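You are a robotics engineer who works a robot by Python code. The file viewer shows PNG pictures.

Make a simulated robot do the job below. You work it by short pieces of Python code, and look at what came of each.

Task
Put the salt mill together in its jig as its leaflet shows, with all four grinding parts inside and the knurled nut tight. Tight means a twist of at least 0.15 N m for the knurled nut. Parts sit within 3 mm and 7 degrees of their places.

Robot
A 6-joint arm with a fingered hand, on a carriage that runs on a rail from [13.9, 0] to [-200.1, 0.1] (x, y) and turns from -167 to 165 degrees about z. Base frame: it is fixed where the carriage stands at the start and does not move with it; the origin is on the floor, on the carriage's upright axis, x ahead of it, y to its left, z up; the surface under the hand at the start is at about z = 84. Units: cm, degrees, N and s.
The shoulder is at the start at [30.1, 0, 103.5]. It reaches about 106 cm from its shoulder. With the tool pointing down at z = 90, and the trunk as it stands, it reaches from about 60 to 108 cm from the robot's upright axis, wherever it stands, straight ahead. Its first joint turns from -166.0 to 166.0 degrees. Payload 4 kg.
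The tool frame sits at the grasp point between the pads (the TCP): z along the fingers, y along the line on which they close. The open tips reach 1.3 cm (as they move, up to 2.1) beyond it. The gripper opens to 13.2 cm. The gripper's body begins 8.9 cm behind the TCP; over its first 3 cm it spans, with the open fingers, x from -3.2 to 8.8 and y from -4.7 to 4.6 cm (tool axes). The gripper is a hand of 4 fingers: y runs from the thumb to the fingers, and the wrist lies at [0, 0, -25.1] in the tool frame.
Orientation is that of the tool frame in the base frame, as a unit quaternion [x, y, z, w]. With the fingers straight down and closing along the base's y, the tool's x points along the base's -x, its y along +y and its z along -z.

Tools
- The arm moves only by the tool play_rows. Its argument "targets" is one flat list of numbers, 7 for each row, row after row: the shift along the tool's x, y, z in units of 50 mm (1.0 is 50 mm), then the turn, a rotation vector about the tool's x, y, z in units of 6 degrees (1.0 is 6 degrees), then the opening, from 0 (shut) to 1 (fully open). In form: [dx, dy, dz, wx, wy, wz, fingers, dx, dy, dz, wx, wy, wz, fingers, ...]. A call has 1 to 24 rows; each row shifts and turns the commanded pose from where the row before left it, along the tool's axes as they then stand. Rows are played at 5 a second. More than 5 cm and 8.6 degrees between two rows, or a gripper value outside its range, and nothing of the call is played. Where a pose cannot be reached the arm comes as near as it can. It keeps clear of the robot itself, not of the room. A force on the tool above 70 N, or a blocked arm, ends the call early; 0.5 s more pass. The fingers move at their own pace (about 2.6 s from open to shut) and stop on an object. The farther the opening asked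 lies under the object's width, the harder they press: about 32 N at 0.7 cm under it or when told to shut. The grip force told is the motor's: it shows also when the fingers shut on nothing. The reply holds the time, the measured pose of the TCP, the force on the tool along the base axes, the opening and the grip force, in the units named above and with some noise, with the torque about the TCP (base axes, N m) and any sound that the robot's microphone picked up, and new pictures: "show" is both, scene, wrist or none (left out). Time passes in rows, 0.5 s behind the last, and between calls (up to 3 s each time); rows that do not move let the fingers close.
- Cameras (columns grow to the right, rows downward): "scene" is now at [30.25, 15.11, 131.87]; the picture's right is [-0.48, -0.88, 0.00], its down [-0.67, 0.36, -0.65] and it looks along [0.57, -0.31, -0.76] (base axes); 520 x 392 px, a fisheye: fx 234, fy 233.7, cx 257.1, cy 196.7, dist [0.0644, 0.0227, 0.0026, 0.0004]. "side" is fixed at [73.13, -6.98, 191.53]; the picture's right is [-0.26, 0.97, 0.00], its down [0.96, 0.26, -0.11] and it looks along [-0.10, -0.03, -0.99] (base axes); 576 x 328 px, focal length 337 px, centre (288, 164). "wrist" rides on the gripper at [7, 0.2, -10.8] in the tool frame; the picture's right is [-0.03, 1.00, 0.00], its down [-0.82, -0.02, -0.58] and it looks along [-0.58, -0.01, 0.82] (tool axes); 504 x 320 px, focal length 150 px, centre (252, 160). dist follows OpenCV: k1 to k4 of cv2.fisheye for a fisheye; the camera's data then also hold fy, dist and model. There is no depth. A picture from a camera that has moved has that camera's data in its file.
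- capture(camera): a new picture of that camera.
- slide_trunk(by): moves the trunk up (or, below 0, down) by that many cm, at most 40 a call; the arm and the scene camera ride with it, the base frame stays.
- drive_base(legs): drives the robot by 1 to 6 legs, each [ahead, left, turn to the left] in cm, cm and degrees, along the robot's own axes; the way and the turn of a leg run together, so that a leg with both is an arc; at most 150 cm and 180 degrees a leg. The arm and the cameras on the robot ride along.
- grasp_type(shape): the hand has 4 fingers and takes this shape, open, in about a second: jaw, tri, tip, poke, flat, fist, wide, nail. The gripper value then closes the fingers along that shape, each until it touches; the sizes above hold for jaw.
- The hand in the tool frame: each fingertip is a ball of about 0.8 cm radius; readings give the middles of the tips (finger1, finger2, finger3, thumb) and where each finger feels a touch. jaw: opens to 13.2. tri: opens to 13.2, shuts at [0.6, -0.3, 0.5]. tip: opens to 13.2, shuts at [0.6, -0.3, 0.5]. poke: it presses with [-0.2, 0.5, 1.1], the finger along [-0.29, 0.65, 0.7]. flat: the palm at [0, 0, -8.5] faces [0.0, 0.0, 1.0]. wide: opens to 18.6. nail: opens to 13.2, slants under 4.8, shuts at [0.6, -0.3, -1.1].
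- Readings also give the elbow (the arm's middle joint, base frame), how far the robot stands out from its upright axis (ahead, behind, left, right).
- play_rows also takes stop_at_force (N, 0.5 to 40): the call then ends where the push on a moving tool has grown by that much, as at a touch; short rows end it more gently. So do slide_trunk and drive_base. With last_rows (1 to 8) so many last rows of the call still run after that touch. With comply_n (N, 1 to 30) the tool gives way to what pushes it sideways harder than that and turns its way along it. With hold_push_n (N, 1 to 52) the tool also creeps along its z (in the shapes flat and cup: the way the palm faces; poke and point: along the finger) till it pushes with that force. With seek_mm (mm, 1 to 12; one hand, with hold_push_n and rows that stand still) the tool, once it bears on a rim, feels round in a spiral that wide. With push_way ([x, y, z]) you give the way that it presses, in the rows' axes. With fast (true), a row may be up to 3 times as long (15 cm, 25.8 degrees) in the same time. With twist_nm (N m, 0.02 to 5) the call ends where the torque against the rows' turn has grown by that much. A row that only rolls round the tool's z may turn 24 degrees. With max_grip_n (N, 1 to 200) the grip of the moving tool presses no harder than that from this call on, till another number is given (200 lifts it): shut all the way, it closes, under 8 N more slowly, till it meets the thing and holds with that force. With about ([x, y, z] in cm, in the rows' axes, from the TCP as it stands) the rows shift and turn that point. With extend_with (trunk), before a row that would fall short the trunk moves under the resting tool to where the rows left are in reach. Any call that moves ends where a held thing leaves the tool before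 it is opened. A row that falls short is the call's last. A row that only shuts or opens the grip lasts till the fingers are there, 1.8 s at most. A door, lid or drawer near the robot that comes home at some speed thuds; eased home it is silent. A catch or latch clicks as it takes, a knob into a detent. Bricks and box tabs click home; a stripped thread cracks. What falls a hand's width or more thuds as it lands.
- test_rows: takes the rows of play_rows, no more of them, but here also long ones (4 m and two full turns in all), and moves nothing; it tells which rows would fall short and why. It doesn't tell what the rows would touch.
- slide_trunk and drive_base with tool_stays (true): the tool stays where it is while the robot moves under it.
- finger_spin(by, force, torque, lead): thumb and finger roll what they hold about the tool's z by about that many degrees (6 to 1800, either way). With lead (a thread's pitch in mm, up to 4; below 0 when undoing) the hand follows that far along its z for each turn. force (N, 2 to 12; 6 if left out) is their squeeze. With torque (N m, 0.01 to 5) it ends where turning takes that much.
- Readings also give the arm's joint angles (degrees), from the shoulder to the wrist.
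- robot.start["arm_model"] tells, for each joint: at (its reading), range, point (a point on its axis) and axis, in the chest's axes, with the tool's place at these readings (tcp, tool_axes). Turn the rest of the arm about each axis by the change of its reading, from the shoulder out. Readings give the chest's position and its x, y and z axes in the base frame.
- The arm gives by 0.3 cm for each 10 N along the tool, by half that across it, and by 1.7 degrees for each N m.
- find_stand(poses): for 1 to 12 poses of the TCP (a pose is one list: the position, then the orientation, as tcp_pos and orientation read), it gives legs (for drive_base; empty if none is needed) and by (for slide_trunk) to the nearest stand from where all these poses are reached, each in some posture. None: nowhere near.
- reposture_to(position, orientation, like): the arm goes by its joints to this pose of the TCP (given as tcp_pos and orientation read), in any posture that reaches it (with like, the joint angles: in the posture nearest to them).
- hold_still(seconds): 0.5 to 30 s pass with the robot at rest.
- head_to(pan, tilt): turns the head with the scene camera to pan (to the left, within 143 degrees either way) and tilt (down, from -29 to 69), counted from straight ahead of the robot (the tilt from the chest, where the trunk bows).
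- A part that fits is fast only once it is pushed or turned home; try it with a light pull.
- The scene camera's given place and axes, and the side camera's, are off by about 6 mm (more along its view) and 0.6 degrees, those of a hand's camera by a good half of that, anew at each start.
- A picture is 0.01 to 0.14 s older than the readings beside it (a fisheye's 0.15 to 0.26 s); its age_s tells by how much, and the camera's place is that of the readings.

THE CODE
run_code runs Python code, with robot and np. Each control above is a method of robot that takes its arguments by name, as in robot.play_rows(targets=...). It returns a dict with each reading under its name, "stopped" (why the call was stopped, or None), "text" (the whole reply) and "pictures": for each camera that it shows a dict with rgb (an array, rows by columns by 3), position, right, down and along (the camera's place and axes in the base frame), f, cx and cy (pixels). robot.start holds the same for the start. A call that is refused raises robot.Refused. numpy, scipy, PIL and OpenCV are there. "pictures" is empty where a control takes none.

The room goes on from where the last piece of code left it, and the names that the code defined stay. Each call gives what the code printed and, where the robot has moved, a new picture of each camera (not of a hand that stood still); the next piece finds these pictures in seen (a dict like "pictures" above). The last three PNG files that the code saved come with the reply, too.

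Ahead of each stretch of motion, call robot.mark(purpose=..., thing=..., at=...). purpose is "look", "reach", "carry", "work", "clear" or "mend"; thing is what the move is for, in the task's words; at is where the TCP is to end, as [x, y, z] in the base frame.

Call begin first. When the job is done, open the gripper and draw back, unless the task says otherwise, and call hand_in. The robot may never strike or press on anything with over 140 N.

Request:
begin()

```text
The code runs in /workdir/runs/start0.
time: 0.0
tcp_pos: [60.92, 13.14, 115.31]
orientation: [0.0, 1.0, 0.0, 0.0]
contact_force: [0.4, -1.0, 1.1]
torque: [-0.04, 0.01, 0.01]
width: 13.16
grasp_force: 0.0
shape: jaw
fingertips: [[1.82, 7.39, 0.44], [-1.82, 7.42, 0.51], [-1.79, -7.44, 0.51], [1.81, -7.41, 0.47]]
joint angles: [-23.1, -10.6, 0.0, 115.0, 0.0, 75.6, -66.9]
elbow: [26.72, -1.37, 145.75]
trunk travel left (down, up): [-35.0, 27.8]
robot x, y, heading: [0.05, -0.14, -0.1]
stands out: [66.1, 223.1, 24.5, 23.8]
chest position: [30.12, 0.08, 103.43]
chest axes: [[1.0, 0.0, 0.0], [0.0, 1.0, 0.0], [0.0, 0.0, 1.0]]
head pan, tilt: [-28.5, 49.2]
at 0 s; pictures: scene, wrist, side
```

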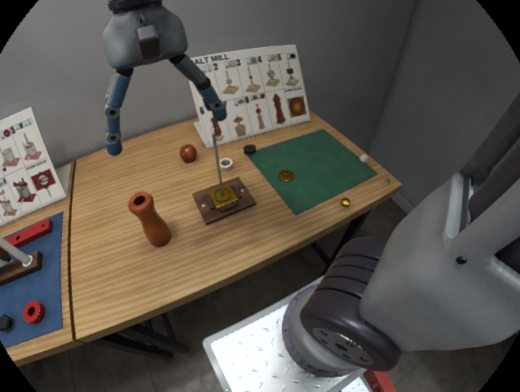

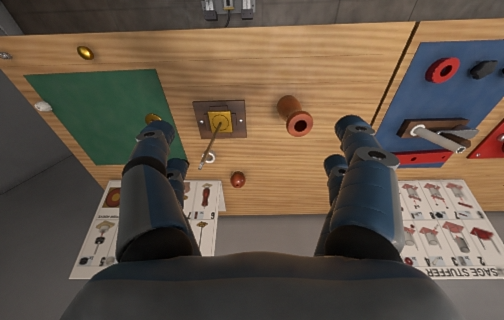

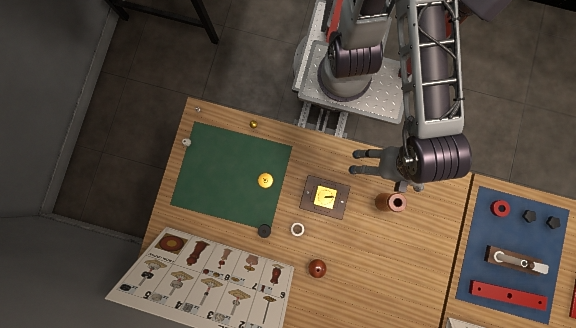

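```python
from PIL import Image
import cv2
S=robot.start
print(S.keys())
for k,p in S['pictures'].items():
    print(k,{a:b for a,b in p.items() if a!='rgb'},p['rgb'].shape)
print(S['arm_model'])
def crop(p,box,scale,name):
    im=Image.fromarray(p['rgb'] if isinstance(p,dict) else p).crop(box)
    im=im.resize((int(im.width*scale),int(im.height*scale)),Image.BICUBIC)
    im.save(name)
crop(S['pictures']['scene'],(180,35,330,155),7,'a.png')
crop(S['pictures']['side'],(100,215,310,328),5,'b.png')
crop(S['pictures']['side'],(160,90,420,290),4,'c.png')
```

```text
dict_keys(['stopped', 'text', 'time', 'tcp_pos', 'orientation', 'contact_force', 'torque', 'width', 'grasp_force', 'shape', 'fingertips', 'joint angles', 'elbow', 'trunk travel left (down, up)', 'robot x, y, heading', 'stands out', 'chest position', 'chest axes', 'head pan, tilt', 'pictures', 'arm_model'])
scene {'position': array([ 30.25,  15.11, 131.87]), 'right': array([-0.4765, -0.8792,  0.    ]), 'down': array([-0.6654,  0.3607, -0.6536]), 'along': array([ 0.5746, -0.3115, -0.7568]), 'f': 234.0, 'cx': 257.1, 'cy': 196.7, 'fy': 233.7, 'dist': array([0.0644, 0.0227, 0.0026, 0.0004]), 'model': 'fisheye', 'age_s': 0.184} (392, 520, 3)
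wrist {'position': array([ 54.  ,  13.29, 126.04]), 'right': array([2.500e-02, 9.997e-01, 9.000e-04]), 'down': array([ 0.8157, -0.0209,  0.5779]), 'along': array([ 0.5779, -0.0138, -0.8161]), 'f': 149.6, 'cx': 252.0, 'cy': 160.0, 'age_s': 0.032} (320, 504, 3)
side {'position': array([ 73.13,  -6.98, 191.53]), 'right': array([-0.2614,  0.9652,  0.    ]), 'down': array([ 0.9598,  0.2599, -0.106 ]), 'along': array([-0.1023, -0.0277, -0.9944]), 'f': 336.9, 'cx': 288.0, 'cy': 164.0, 'age_s': 0.047} (328, 576, 3)
{'at': [-23.08, -10.58, 0.0, 114.97, -0.01, 75.6, -66.92], 'range': [[-164.0, 164.0], [-84.0, 118.0], [0.0, 0.0], [2.0, 147.0], [-164.0, 164.0], [-115.0, 115.0], [-172.0, 172.0]], 'point': [[0.0, 0.0, -16.25], [0.0, 0.0, 0.0], [-2.15, -0.92, 12.5], [-3.54, -1.51, 42.41], [8.1, 3.45, 43.3], [30.88, 13.16, 36.95], [30.88, 13.16, 29.95]], 'axis': [[0.0, 0.0, -1.0], [-0.392, 0.92, 0.0], [0.0, 0.0, 0.0], [-0.392, 0.92, 0.0], [0.8911, 0.3797, -0.2486], [-0.392, 0.9199, -0.0001], [0.0001, -0.0001, -1.0]], 'slides': [False, False, False, False, False, False, False], 'tcp': [30.88, 13.16, 11.81], 'tool_axes': [[-1.0, 0.0, -0.0001], [0.0, 1.0, -0.0001], [0.0001, -0.0001, -1.0]]}
at 0 s; pictures: a.png, b.png, c.png
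```

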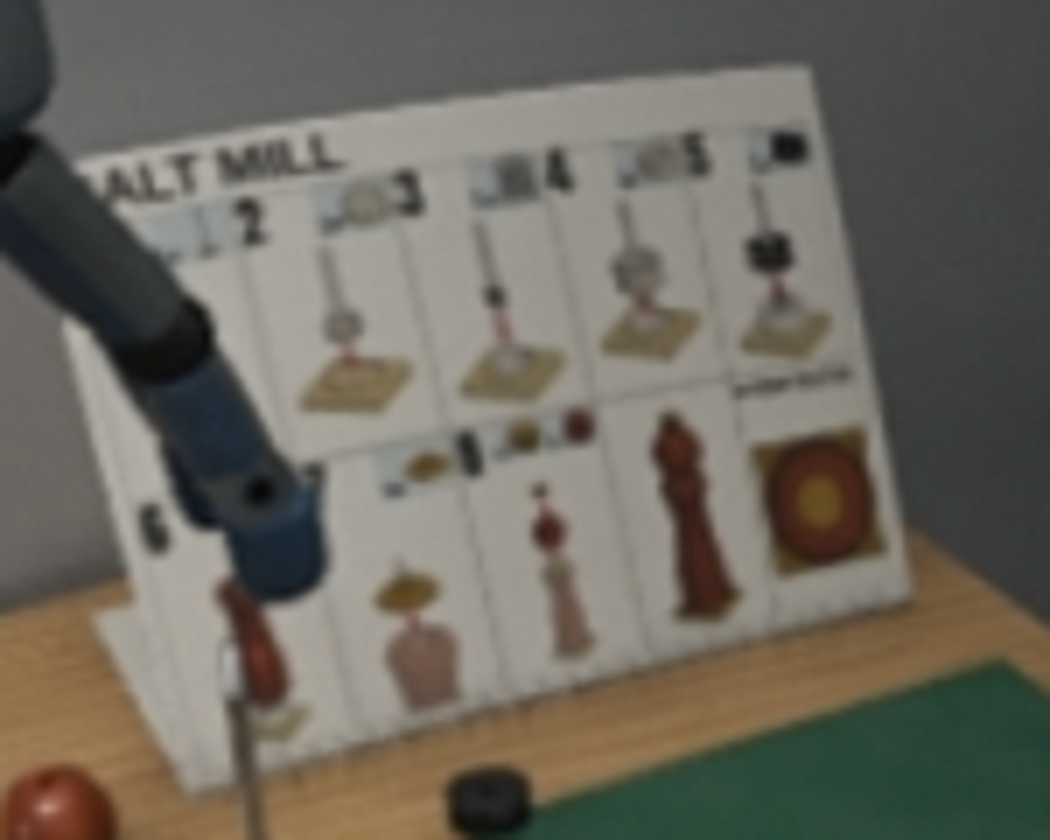

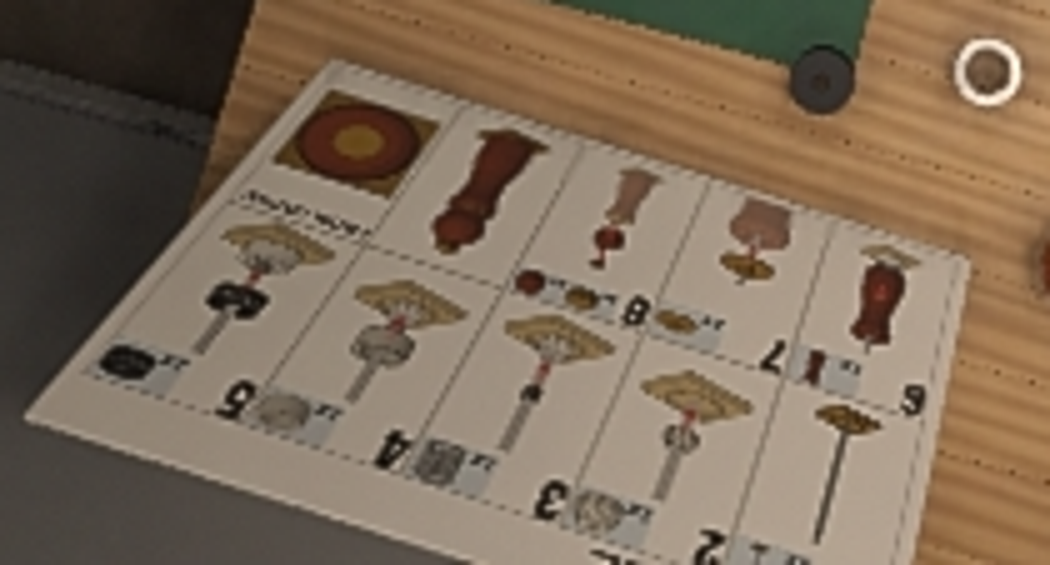

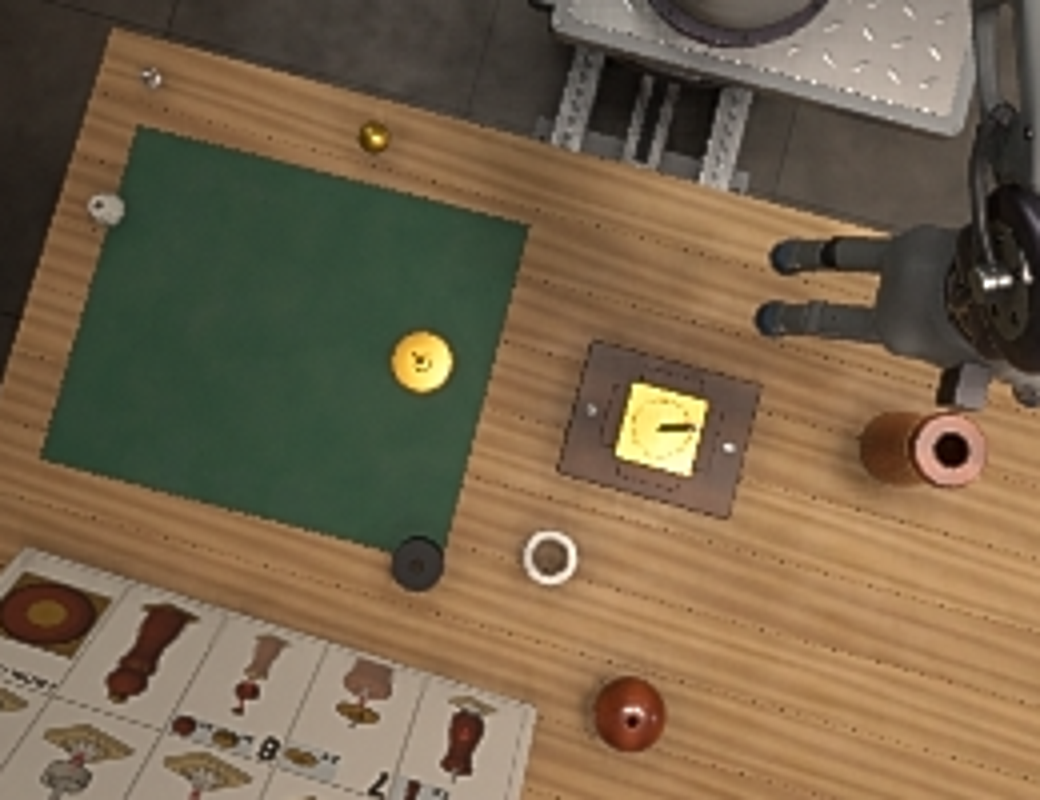

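```python
def cap(cam,n=1):
    ps=[]
    for i in range(n):
        r=robot.capture(camera=cam)
        ps.append(r['pictures'][cam])
    p=dict(ps[-1]); p['rgb']=np.clip(np.mean([q['rgb'].astype(float) for q in ps],0)+.5,0,255).astype(np.uint8)
    return p
sc0=cap('scene',8); sd0=cap('side',8); wr0=cap('wrist',8)
def crop(p,box,scale,name,gam=1.0,rot=0):
    a=p['rgb'] if isinstance(p,dict) else p
    a=(255*(a/255.)**gam).astype(np.uint8)
    im=Image.fromarray(a).crop(box)
    im=im.resize((int(im.width*scale),int(im.height*scale)),Image.LANCZOS)
    if rot: im=im.rotate(rot)
    im.save(name)
crop(sc0,(115,105,275,255),7,'a.png',0.7)
crop(sc0,(270,130,410,225),8,'b.png',0.7)
crop(wr0,(0,30,330,200),4,'c.png',0.8)
print(robot.capture(camera='side')['text'])
```

```text
taken
at 0 s; pictures: a.png, b.png, c.png
```

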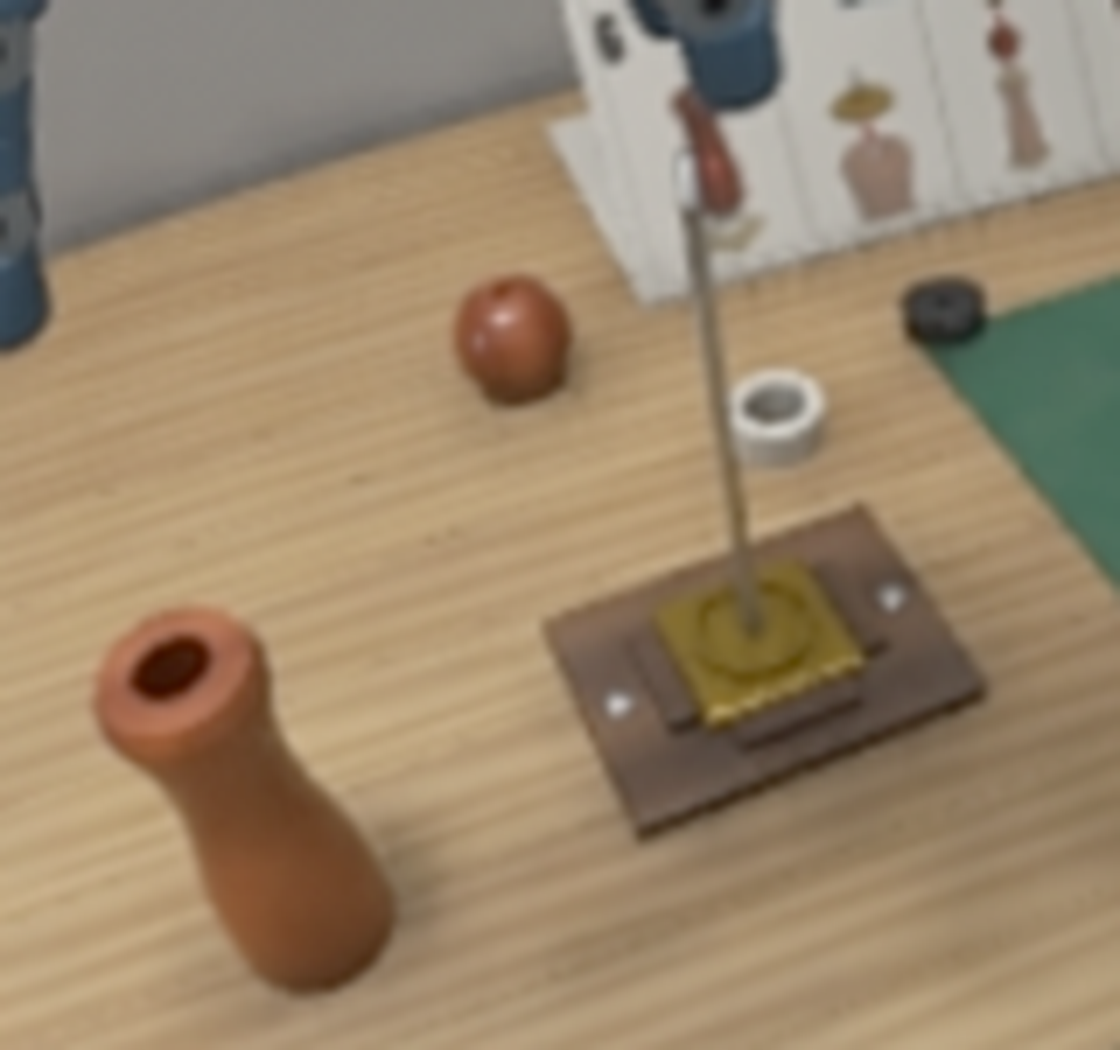

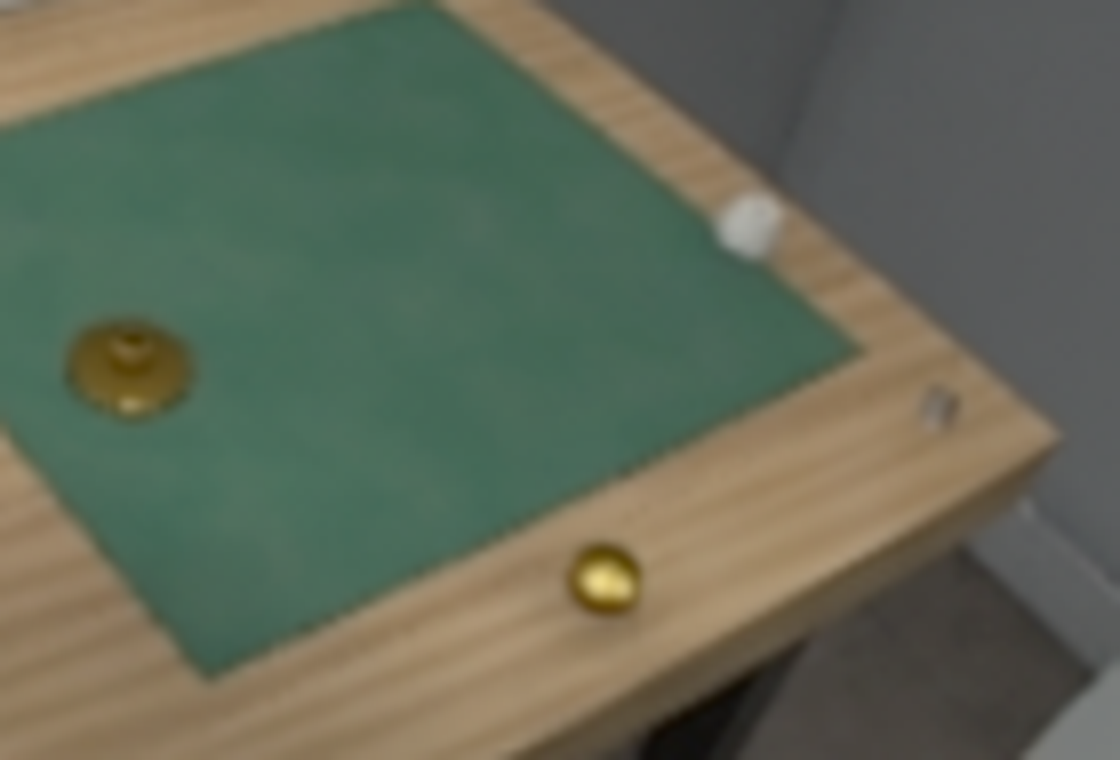

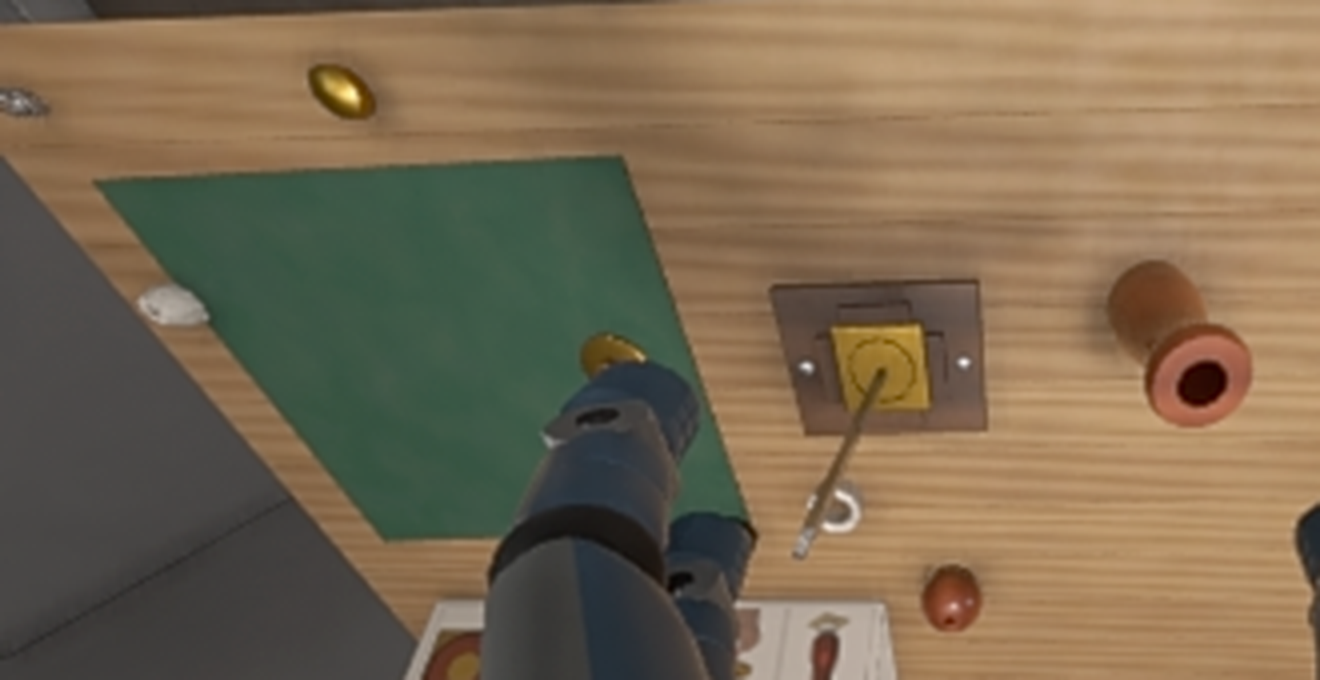

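```python
from scipy.spatial.transform import Rotation as Rot
from scipy.optimize import least_squares
def camR(p):
    R=np.array([p['right'],p['down'],p['along']],float)
    u,s,vt=np.linalg.svd(R); return u@vt
def proj(p,X):
    X=np.atleast_2d(np.array(X,float)); c=(X-p['position'])@camR(p).T
    if p.get('model')=='fisheye':
        r=np.hypot(c[:,0],c[:,1]); th=np.arctan2(r,c[:,2]); k=p['dist']
        td=th*(1+k[0]*th**2+k[1]*th**4+k[2]*th**6+k[3]*th**8)
        s=td/np.maximum(r,1e-9)
        return np.stack([p['cx']+p['f']*c[:,0]*s,p['cy']+p['fy']*c[:,1]*s],1)
    return np.stack([p['cx']+p['f']*c[:,0]/c[:,2],p['cy']+p['f']*c[:,1]/c[:,2]],1)
def ray(p,uv):
    u,v=uv
    if p.get('model')=='fisheye':
        x=(u-p['cx'])/p['f']; y=(v-p['cy'])/p['fy']; td=np.hypot(x,y); th=td; k=p['dist']
        for i in range(30): th=td/(1+k[0]*th**2+k[1]*th**4+k[2]*th**6+k[3]*th**8)
        d=np.array([x/td*np.sin(th),y/td*np.sin(th),np.cos(th)])
    else:
        d=np.array([(u-p['cx'])/p['f'],(v-p['cy'])/p['f'],1]); d/=np.linalg.norm(d)
    return camR(p).T@d
def onz(p,uv,z):
    d=ray(p,uv); return p['position']+d*(z-p['position'][2])/d[2]
def tri(obs):
    A=np.zeros((3,3));b=np.zeros(3)
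    for p,uv in obs:
        d=ray(p,uv);M=np.eye(3)-np.outer(d,d);A+=M;b+=M@p['position']
    X=np.linalg.solve(A,b)
    return X,[np.round(proj(p,X)[0]-uv,1) for p,uv in obs]
def rect(p,quad,W,H):
    M=cv2.getPerspectiveTransform(np.float32(quad),np.float32([[0,0],[W,0],[W,H],[0,H]]))
    return cv2.warpPerspective(p['rgb'],M,(W,H),flags=cv2.INTER_LANCZOS4)
a=rect(sd0,[(100+880/5,215+690/5),(100+25/5,215+420/5),(100+332/5,215+58/5),(100+972/5,215+258/5)],1400,900)
Image.fromarray(a).save('a.png')
b=rect(sc0,[(188,58),(295.7,44.3),(310.5,120.5),(207,148.5)],1400,900)
Image.fromarray(b).save('b.png')
crop(wr0,(60,170,240,290),6,'c.png',0.8,180)
```

```text
at 0 s; pictures: a.png, b.png, c.png
```

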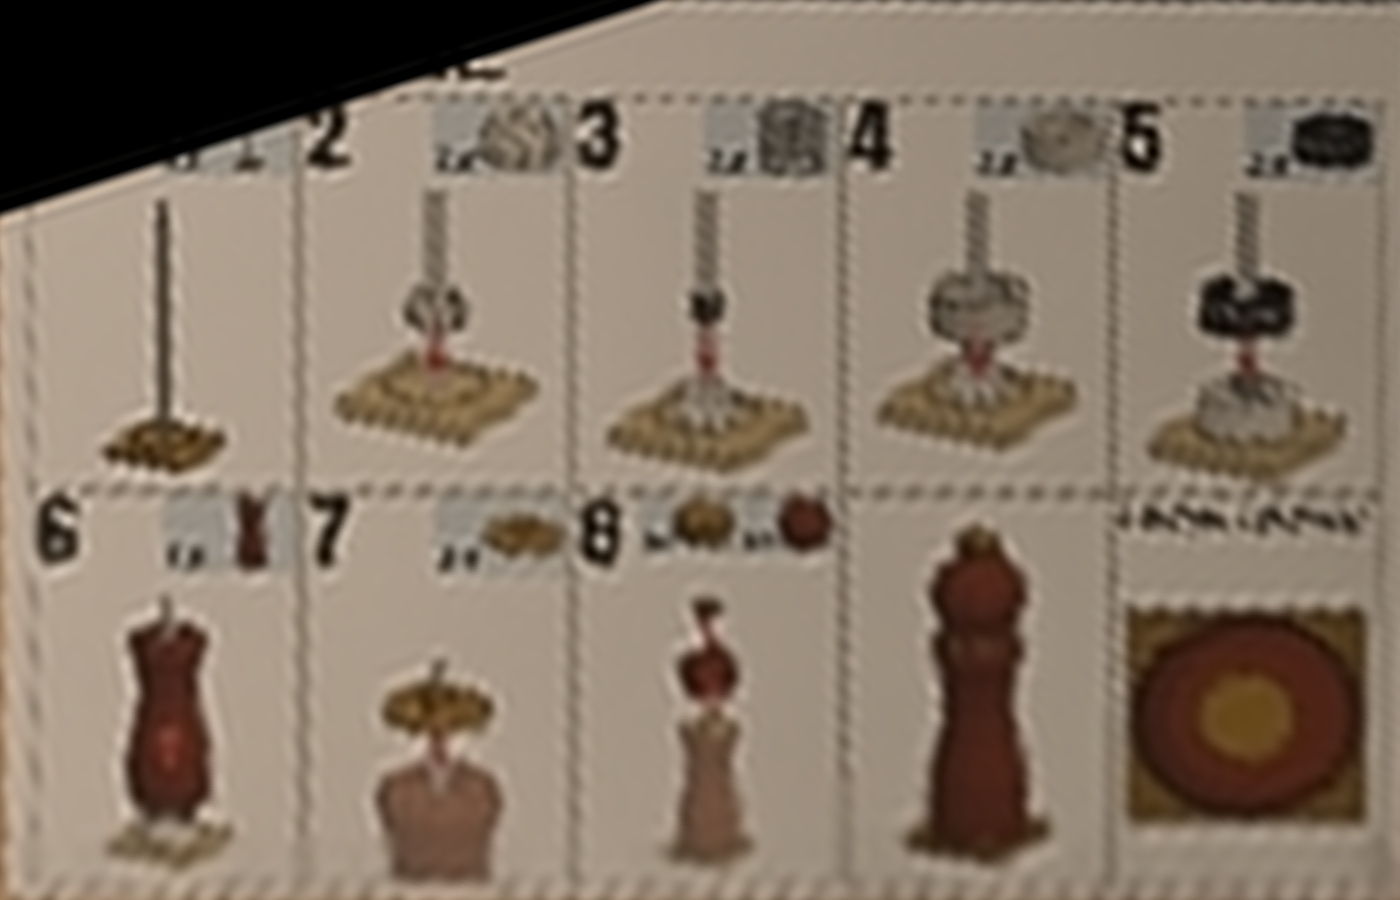

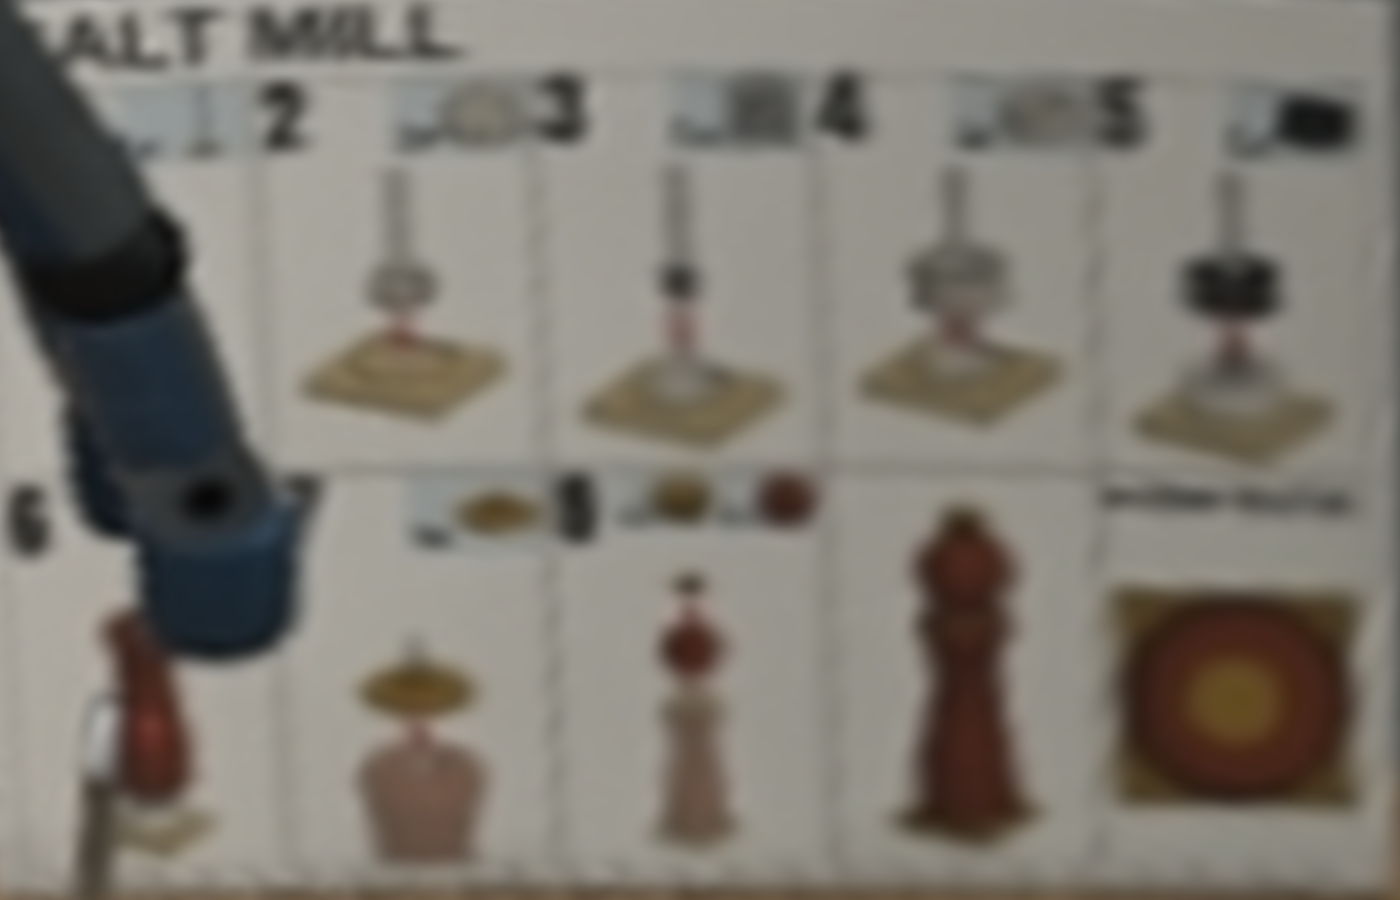

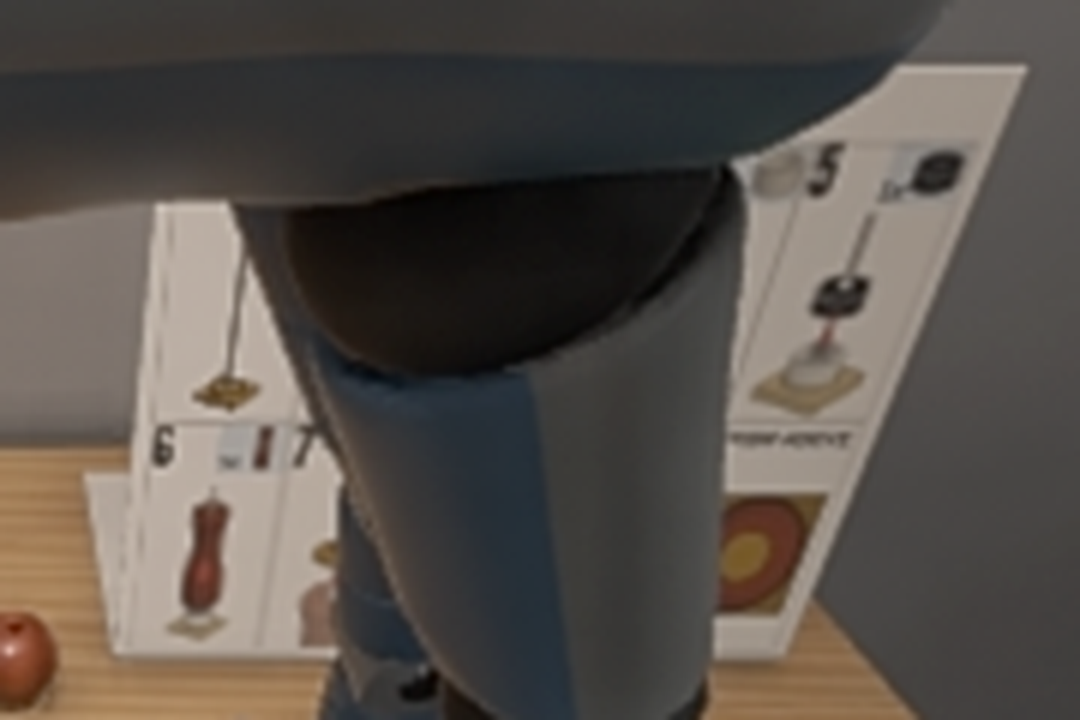

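```python
sd=lambda x,y:(160+x/4,90+y/4)
wr=lambda x,y:(x/4,30+y/4)
sA=lambda x,y:(115+x/7,105+y/7)
sB=lambda x,y:(270+x/8,130+y/8)
F={
'm1':[sd(137,127),wr(95,181),sB(868,350)],
'm2':[sd(528,227),wr(622,156),sB(210,682)],
'm3':[sd(42,458),wr(385,541),sB(428,0)],
's1':[sd(591,410),wr(806,367),sA(891,598)],
's2':[sd(728,447),wr(964,362),sA(618,704)],
'j1':[sd(594,341),wr(770,286),sA(986,686)],
'j2':[sd(763,385),wr(979,281),sA(640,828)],
'j3':[sd(728,518),wr(988,430),sA(543,623)],
'j4':[sd(557,471),wr(805,435),sA(860,505)],
'nut':[sd(374,137),wr(341,91),sB(605,579)],
'tip':[sd(695,429),wr(798,555),sA(685,152)],
'foot':[sd(660,429),wr(882,371),sA(754,630)],
'body':[sd(951,450),wr(1202,382),sA(170,668)],
'head':[sd(632,720),wr(950,622),sA(503,291)],
'ring':[sd(550,558),wr(833,509),sA(775,404)],
'cone':[sd(106,209),wr(172,305),sB(752,224)],
'spring':[sd(150,77),wr(18,102),sB(938,408)],
}
cams=[sd0,wr0,sc0]
for k,v in F.items():
    X,e=tri(list(zip(cams,v))); print(k,X.round(2),e)
def adj(p,d):
    q=dict(p); R=camR(p); q['position']=p['position']+R.T@d[:3]
    R2=Rot.from_rotvec(np.radians(d[3:6])).as_matrix()@R
    q['right'],q['down'],q['along']=R2; return q
keys=list(F)
def res(x):
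    r=[]
    cs=[adj(c,x[6*i:6*i+6]) for i,c in enumerate(cams)]
    P=x[18:].reshape(-1,3)
    for i,c in enumerate(cs):
        r+=list(((proj(c,P)-np.array([F[k][i] for k in keys]))/0.4).ravel())
        s=0.55 if i==1 else 1
        r+=list(x[6*i:6*i+3]/(np.array([.35,.35,.6])*s))+list(x[6*i+3:6*i+6]/(.4*s))
    return np.array(r)
x0=np.r_[np.zeros(18),np.concatenate([tri(list(zip(cams,F[k])))[0] for k in keys])]
o=least_squares(res,x0,loss='soft_l1')
print(o.x[:18].reshape(3,6).round(2))
cs=[adj(c,o.x[6*i:6*i+6]) for i,c in enumerate(cams)]
for k in keys:
    X,e=tri(list(zip(cs,F[k]))); print(k,X.round(2),e)
```

```text
m1 [ 56.69 -43.16  83.95] [array([-0.3, -0.1]), array([-1.8, -0.7]), array([-1. ,  0.3])]
m2 [ 56.33 -10.21  83.93] [array([-0.,  0.]), array([-0.9, -0.1]), array([-0.6,  0.4])]
m3 [ 84.36 -42.64  83.93] [array([-0.3,  0.2]), array([-1. , -0.7]), array([-0.8, -0.1])]
s1 [69.3  -1.5  85.35] [array([0.3, 0.2]), array([-0.6,  0.3]), array([-0.1,  0.4])]
s2 [69.25  9.66 85.46] [array([0.6, 0.1]), array([-0.7,  0.5]), array([0.1, 0.5])]
j1 [63.9  -2.71 85.1 ] [array([ 0.2, -0.1]), array([-0.5,  0.5]), array([-0.2,  0.5])]
j2 [63.81 11.   85.42] [array([ 0.2, -0.1]), array([-0.7,  0.3]), array([-0.5,  0.4])]
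j3 [74.58 11.01 85.36] [array([0.5, 0.1]), array([-1. ,  0.4]), array([-0.3,  0.6])]
j4 [74.64 -2.78 85.21] [array([0.4, 0.4]), array([-0.5,  0.1]), array([0.2, 0.3])]
nut [ 52.72 -24.06  84.93] [array([-0.1,  0.2]), array([-1.2, -0.6]), array([-0.4,  0.3])]
tip [ 69.46   3.97 106.75] [array([ 0.3, -0.1]), array([-1.5,  1.3]), array([-0.5,  1.2])]
foot [69.35  4.05 86.43] [array([0.5, 0.2]), array([-0.7,  0.4]), array([0. , 0.5])]
body [65.82 22.43 98.39] [array([ 0.5, -0.3]), array([-0.4,  1.1]), array([0.4, 0.6])]
head [90.7  7.1 89.3] [array([0.5, 0.2]), array([-1. ,  0.3]), array([-0.4,  0.6])]
ring [81.09 -1.72 86.05] [array([ 0.2, -0.1]), array([-0.6,  0.6]), array([-0.2,  0.7])]
cone [ 63.9  -43.26  84.96] [array([-0.3, -0.1]), array([-1.5, -0.4]), array([-0.8,  0.3])]
spring [ 52.66 -43.06  84.47] [array([-0.2,  0.4]), array([-1.2, -1.1]), array([-0.3, -0. ])]
[[ 0.05 -0.08 -0.03  0.04 -0.08  0.15]
 [-0.03  0.09 -0.06 -0.11  0.04 -0.11]
 [-0.03  0.34  0.32 -0.09  0.12  0.37]]
m1 [ 56.7  -42.82  84.12] [array([-0.1, -0.2]), array([-0.3,  0.1]), array([-0.3,  0.1])]
m2 [ 56.26 -10.04  84.02] [array([-0.1, -0.1]), array([-0.2, -0.1]), array([-0.3,  0.1])]
m3 [ 84.29 -42.32  84.  ] [array([-0.1,  0. ]), array([ 0.1, -0.4]), array([-0.2, -0.3])]
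s1 [69.2  -1.36 85.3 ] [array([0., 0.]), array([0.1, 0. ]), array([ 0.2, -0.1])]
s2 [69.17  9.78 85.3 ] [array([0.2, 0.1]), array([-0.1,  0.1]), array([0.1, 0.1])]
j1 [63.8  -2.57 85.09] [array([-0. , -0.2]), array([0.2, 0.3]), array([0., 0.])]
j2 [63.72 11.12 85.27] [array([-0.2, -0.1]), array([-0.2, -0.1]), array([-0.5,  0. ])]
j3 [74.51 11.15 85.17] [array([0.1, 0.1]), array([-0.3, -0.1]), array([-0.3,  0. ])]
j4 [74.55 -2.63 85.15] [array([0.2, 0.2]), array([ 0.2, -0.2]), array([ 0.5, -0.2])]
nut [ 52.7  -23.81  85.08] [array([0. , 0.2]), array([-0.1, -0.2]), array([ 0.1, -0. ])]
tip [ 69.38   4.1  106.62] [array([-0. , -0.1]), array([-0.1,  0.2]), array([-0.1,  0.1])]
foot [69.26  4.17 86.33] [array([0.1, 0.1]), array([-0.,  0.]), array([0.2, 0. ])]
body [65.77 22.6  98.06] [array([-0.1, -0. ]), array([0.2, 0. ]), array([ 0.1, -0. ])]
head [90.65  7.27 89.12] [array([0.1, 0.1]), array([-0.2, -0.2]), array([-0.2, -0.1])]
ring [81.01 -1.56 85.96] [array([-0.1, -0.2]), array([0.2, 0.3]), array([0.1, 0.1])]
cone [ 63.89 -42.92  85.1 ] [array([-0. , -0.2]), array([-0.1,  0.2]), array([-0.1,  0.1])]
spring [ 52.69 -42.72  84.66] [array([0.1, 0.3]), array([ 0.4, -0.1]), array([ 0.5, -0.2])]
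at 0 s; pictures: none, as the robot has not moved
```

```python
CADJ={'side':o.x[0:6].copy(),'wrist':o.x[6:12].copy(),'scene':o.x[12:18].copy()}
PTS={k:tri(list(zip(cs,F[k])))[0] for k in keys}
robot.mark(purpose='reach',thing='grinding cone',at=[63.9,-42.9,85.2])
r=robot.grasp_type(shape='tip')
print(r['text'])
w=cap('wrist',4); s=cap('scene',4)
crop(w,(0,0,504,320),2.5,'a.png',0.8)
crop(s,(60,0,280,200),5,'b.png',0.7)
```

```text
time: 0.9
tcp_pos: [60.92, 13.14, 115.31]
orientation: [0.0, 1.0, 0.0, 0.0]
contact_force: [-0.2, 0.0, 0.0]
torque: [0.02, 0.01, 0.02]
width: 13.16
grasp_force: 0.1
shape: tip
fingertips: [[1.82, 7.39, 0.44], [-1.82, 7.42, 0.51], [-1.79, -7.44, 0.51], [1.81, -7.41, 0.47]]
joint angles: [-23.1, -10.6, 0.0, 115.0, 0.0, 75.6, -66.9]
elbow: [26.72, -1.37, 145.75]
trunk travel left (down, up): [-35.0, 27.8]
robot x, y, heading: [0.05, -0.14, -0.1]
stands out: [66.1, 223.1, 24.5, 23.8]
chest position: [30.12, 0.08, 103.43]
chest axes: [[1.0, 0.0, 0.0], [0.0, 1.0, 0.0], [0.0, 0.0, 1.0]]
head pan, tilt: [-28.5, 49.2]
at 1 s; pictures: scene, wrist, side, a.png, b.png
```

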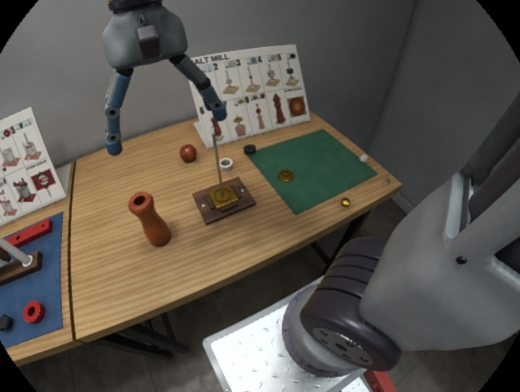

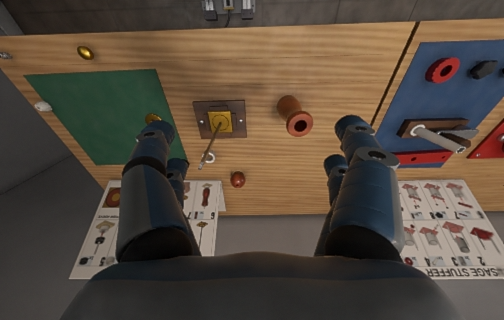

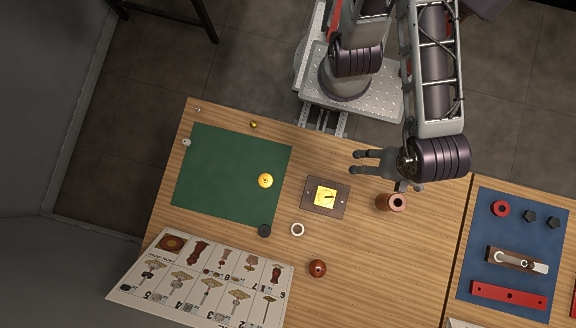

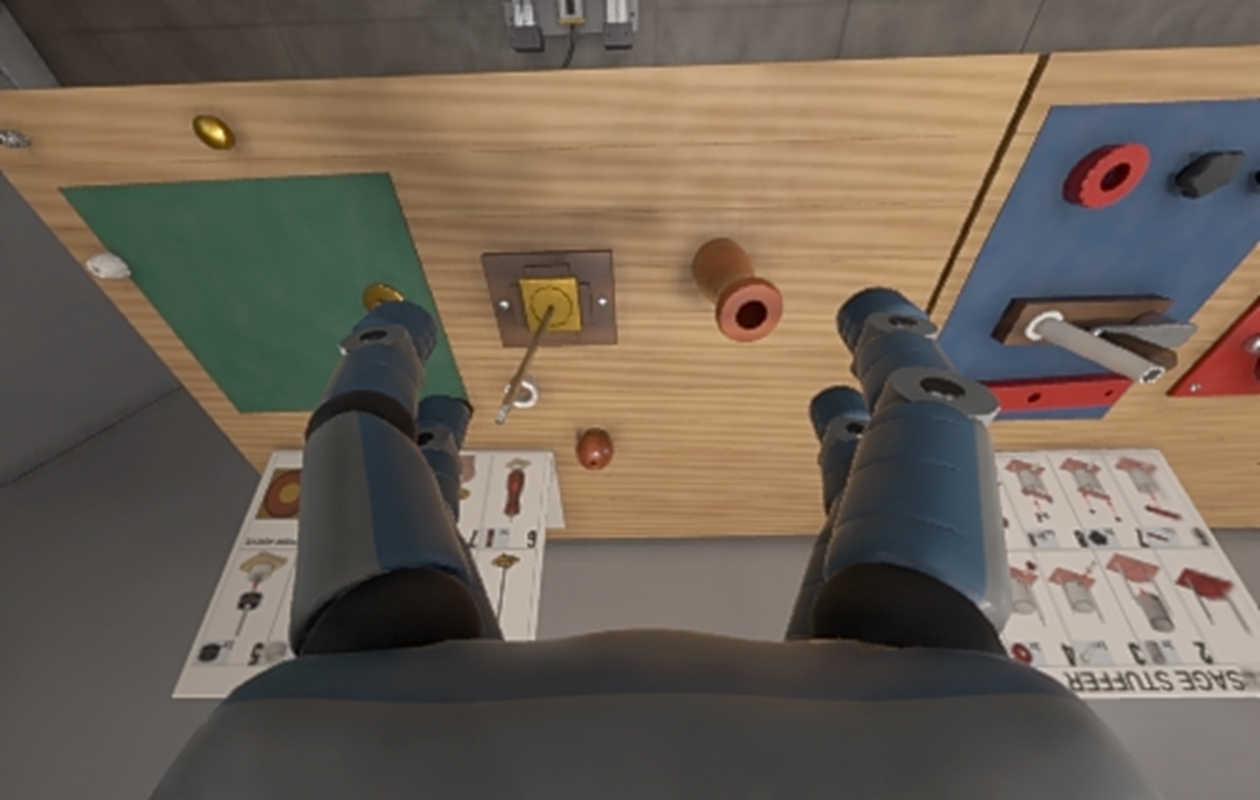

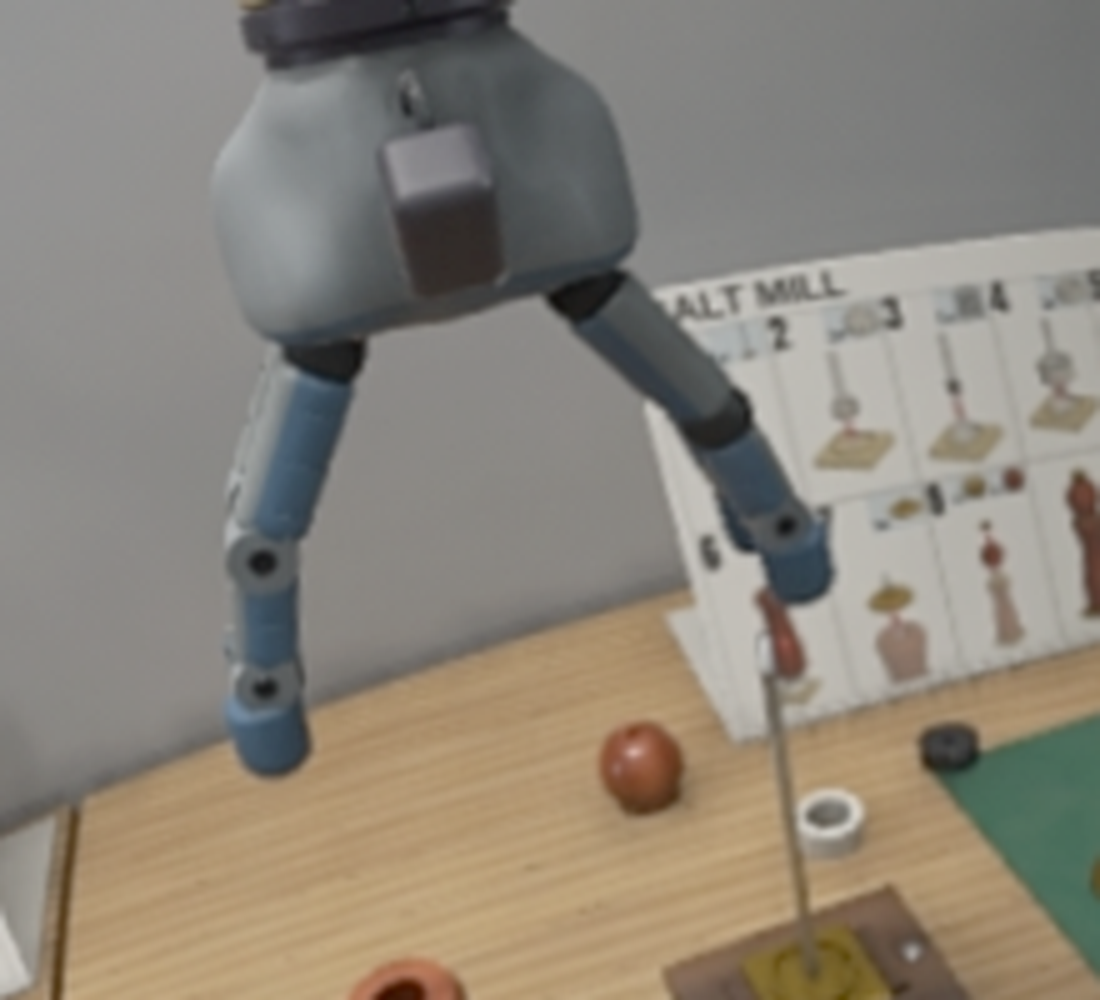

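```python
AM=S['arm_model']
q0=np.array(AM['at']); ax=np.array(AM['axis']); pt=np.array(AM['point']); RNG=np.array(AM['range'])
CH=np.array([30.12,0.08,103.43])
def fk(q,full=False):
    R=np.eye(3); t=np.zeros(3); P=[]
    for i in range(7):
        P.append(R@pt[i]+t+CH)
        if i==2: continue
        Ri=Rot.from_rotvec(ax[i]/np.linalg.norm(ax[i])*np.radians(q[i]-q0[i])).as_matrix()
        t=t+R@(pt[i]-Ri@pt[i]); R=R@Ri
    p=R@np.array(AM['tcp'])+t+CH; Rt=R@np.array(AM['tool_axes']).T
    return (p,Rt,P) if full else (p,Rt)
def ik(p,R,q):
    idx=[0,1,3,4,5,6]
    def f(x):
        qq=np.zeros(7); qq[idx]=x; a,b=fk(qq)
        return np.r_[a-p,20*Rot.from_matrix(R.T@b).as_rotvec()]
    o=least_squares(f,np.array(q,float)[idx]); qq=np.zeros(7); qq[idx]=o.x
    return qq,np.linalg.norm(o.fun)
RD=np.diag([-1.,1,-1])
def ori(yaw,tilt):
    # yaw about base z from start; tilt>0: camera side low (wrist leans toward camera side)
    return Rot.from_euler('z',yaw,degrees=True).as_matrix()@RD@Rot.from_euler('y',-tilt,degrees=True).as_matrix()
print(ori(0,30).round(2))
def chain(poses,q):
    p0,R0=fk(q)
    for p,R in poses:
        rv=Rot.from_matrix(R0.T@R).as_rotvec()
        for s in np.linspace(0,1,7)[1:]:
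            q,e=ik(p0+(np.array(p)-p0)*s,R0@Rot.from_rotvec(rv*s).as_matrix(),q)
        bad=[i+1 for i in range(7) if not RNG[i,0]<=q[i]<=RNG[i,1]]
        print('   ',p,q.round(0),round(e,2),bad)
        p0,R0=np.array(p,float),R
for yaw,tilt in [(0,32),(45,32),(90,32),(-90,32),(-45,32),(-90,-50),(-135,-50),(90,-50)]:
    print(yaw,tilt); R=ori(yaw,tilt)
    chain([([63.9,-42.9,85.3],R),([52.7,-42.7,85.2],R),([69.3,4.15,109],R),([69.3,4.15,87.5],R),([81,-1.6,85.3],R)],q0)
```

```text
[[-0.87  0.    0.5 ]
 [ 0.    1.    0.  ]
 [-0.5   0.   -0.87]]
0 32
    [63.9, -42.9, 85.3] [  65.   32.    0.  119.   66.   32. -213.] 0.0 [7]
    [52.7, -42.7, 85.2] [  78.   29.    0.  126.   63.   36. -223.] 0.0 [7]
    [69.3, 4.15, 109] [ -9. -17.   0. 136. -10.  30. -74.] 0.0 []
    [69.3, 4.15, 87.5] [  -9.   12.    0.  153. -164.   17.   82.] 0.0 [4]
    [81, -1.6, 85.3] [   3.   24.    0.  136. -187.   12.   94.] 0.0 [5]
45 32
    [63.9, -42.9, 85.3] [  65.   41.    0.  100.   36.   58. -225.] 0.0 [7]
    [52.7, -42.7, 85.2] [  76.   37.    0.  107.   33.   58. -234.] 0.0 [7]
    [69.3, 4.15, 109] [  10.  -11.    0.  131.   37.   46. -168.] 0.0 []
    [69.3, 4.15, 87.5] [  10.   15.    0.  147.   93.   26. -234.] 0.0 [4, 7]
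    [81, -1.6, 85.3] [  15.   28.    0.  127.   76.   28. -219.] 0.0 [7]
90 32
    [63.9, -42.9, 85.3] [  59.   49.    0.   82.   16.   78. -247.] 0.0 [7]
    [52.7, -42.7, 85.2] [  68.   43.    0.   94.   12.   73. -255.] 0.0 [7]
    [69.3, 4.15, 109] [  13.    2.    0.  118.   33.   71. -207.] 0.0 [7]
    [69.3, 4.15, 87.5] [  13.   23.    0.  131.   47.   45. -233.] 0.0 [7]
    [81, -1.6, 85.3] [  16.   36.    0.  109.   40.   52. -226.] 0.0 [7]
-90 32
    [63.9, -42.9, 85.3] [ 41.  30.   0. 124. -80.  24.  33.] 0.0 []
    [52.7, -42.7, 85.2] [  53.   24.    0.  137. -109.   20.   53.] 0.0 []
    [69.3, 4.15, 109] [-24.   6.   0. 114. -30.  77.  35.] 0.0 []
    [69.3, 4.15, 87.5] [-24.  25.   0. 127. -39.  50.  56.] 0.0 []
    [81, -1.6, 85.3] [-13.  36.   0. 111. -42.  50.  45.] 0.0 []
-45 32
    [63.9, -42.9, 85.3] [  54.   27.    0.  129.  149.    9. -247.] 0.0 [7]
    [52.7, -42.7, 85.2] [  68.   23.    0.  139.  132.   17. -244.] 0.0 [7]
    [69.3, 4.15, 109] [ -24.   -8.    0.  128.  322.   54. -359.] 0.0 [5, 7]
    [69.3, 4.15, 87.5] [ -24.   17.    0.  143.  283.   31. -309.] 0.0 [5, 7]
    [81, -1.6, 85.3] [ -11.   27.    0.  128.  280.   26. -320.] 0.0 [5, 7]
-90 -50
    [63.9, -42.9, 85.3] [ 62.  60.   0.  68.  22.  98. -68.] 0.0 []
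    [52.7, -42.7, 85.2] [ 70.  54.   0.  81.  15.  93. -76.] 0.0 []
    [69.3, 4.15, 109] [ 21.   8.   0. 120.  46.  80. -41.] 0.0 []
    [69.3, 4.15, 87.5] [ 21.  31.   0. 129.  56.  59. -68.] 0.0 []
    [81, -1.6, 85.3] [ 22.  43.   0. 105.  51.  67. -58.] 0.0 []
-135 -50
    [63.9, -42.9, 85.3] [ 70.  48.   0.  95.  47.  72. -55.] 0.0 []
    [52.7, -42.7, 85.2] [ 81.  45.   0. 101.  40.  73. -62.] 0.0 []
    [69.3, 4.15, 109] [ 20. -11.   0. 140.  67.  49. -21.] 0.0 []
    [69.3, 4.15, 87.5] [ 20.  23.   0. 152. 111.  48. -85.] 0.0 [4]
    [81, -1.6, 85.3] [ 22.  33.   0. 132.  99.  46. -70.] 0.0 []
90 -50
    [63.9, -42.9, 85.3] [  35.   34.    0.  130. -111.   42. -110.] 0.0 []
    [52.7, -42.7, 85.2] [  46.   30.    0.  144. -132.   46.  -96.] 0.0 []
    [69.3, 4.15, 109] [ -31.   12.    0.  114.  -41.   86. -134.] 0.0 []
    [69.3, 4.15, 87.5] [ -31.   34.    0.  123.  -47.   64. -112.] 0.0 []
    [81, -1.6, 85.3] [ -19.   42.    0.  108.  -53.   64. -122.] 0.0 []
at 1 s; pictures: none, as the robot has not moved
```

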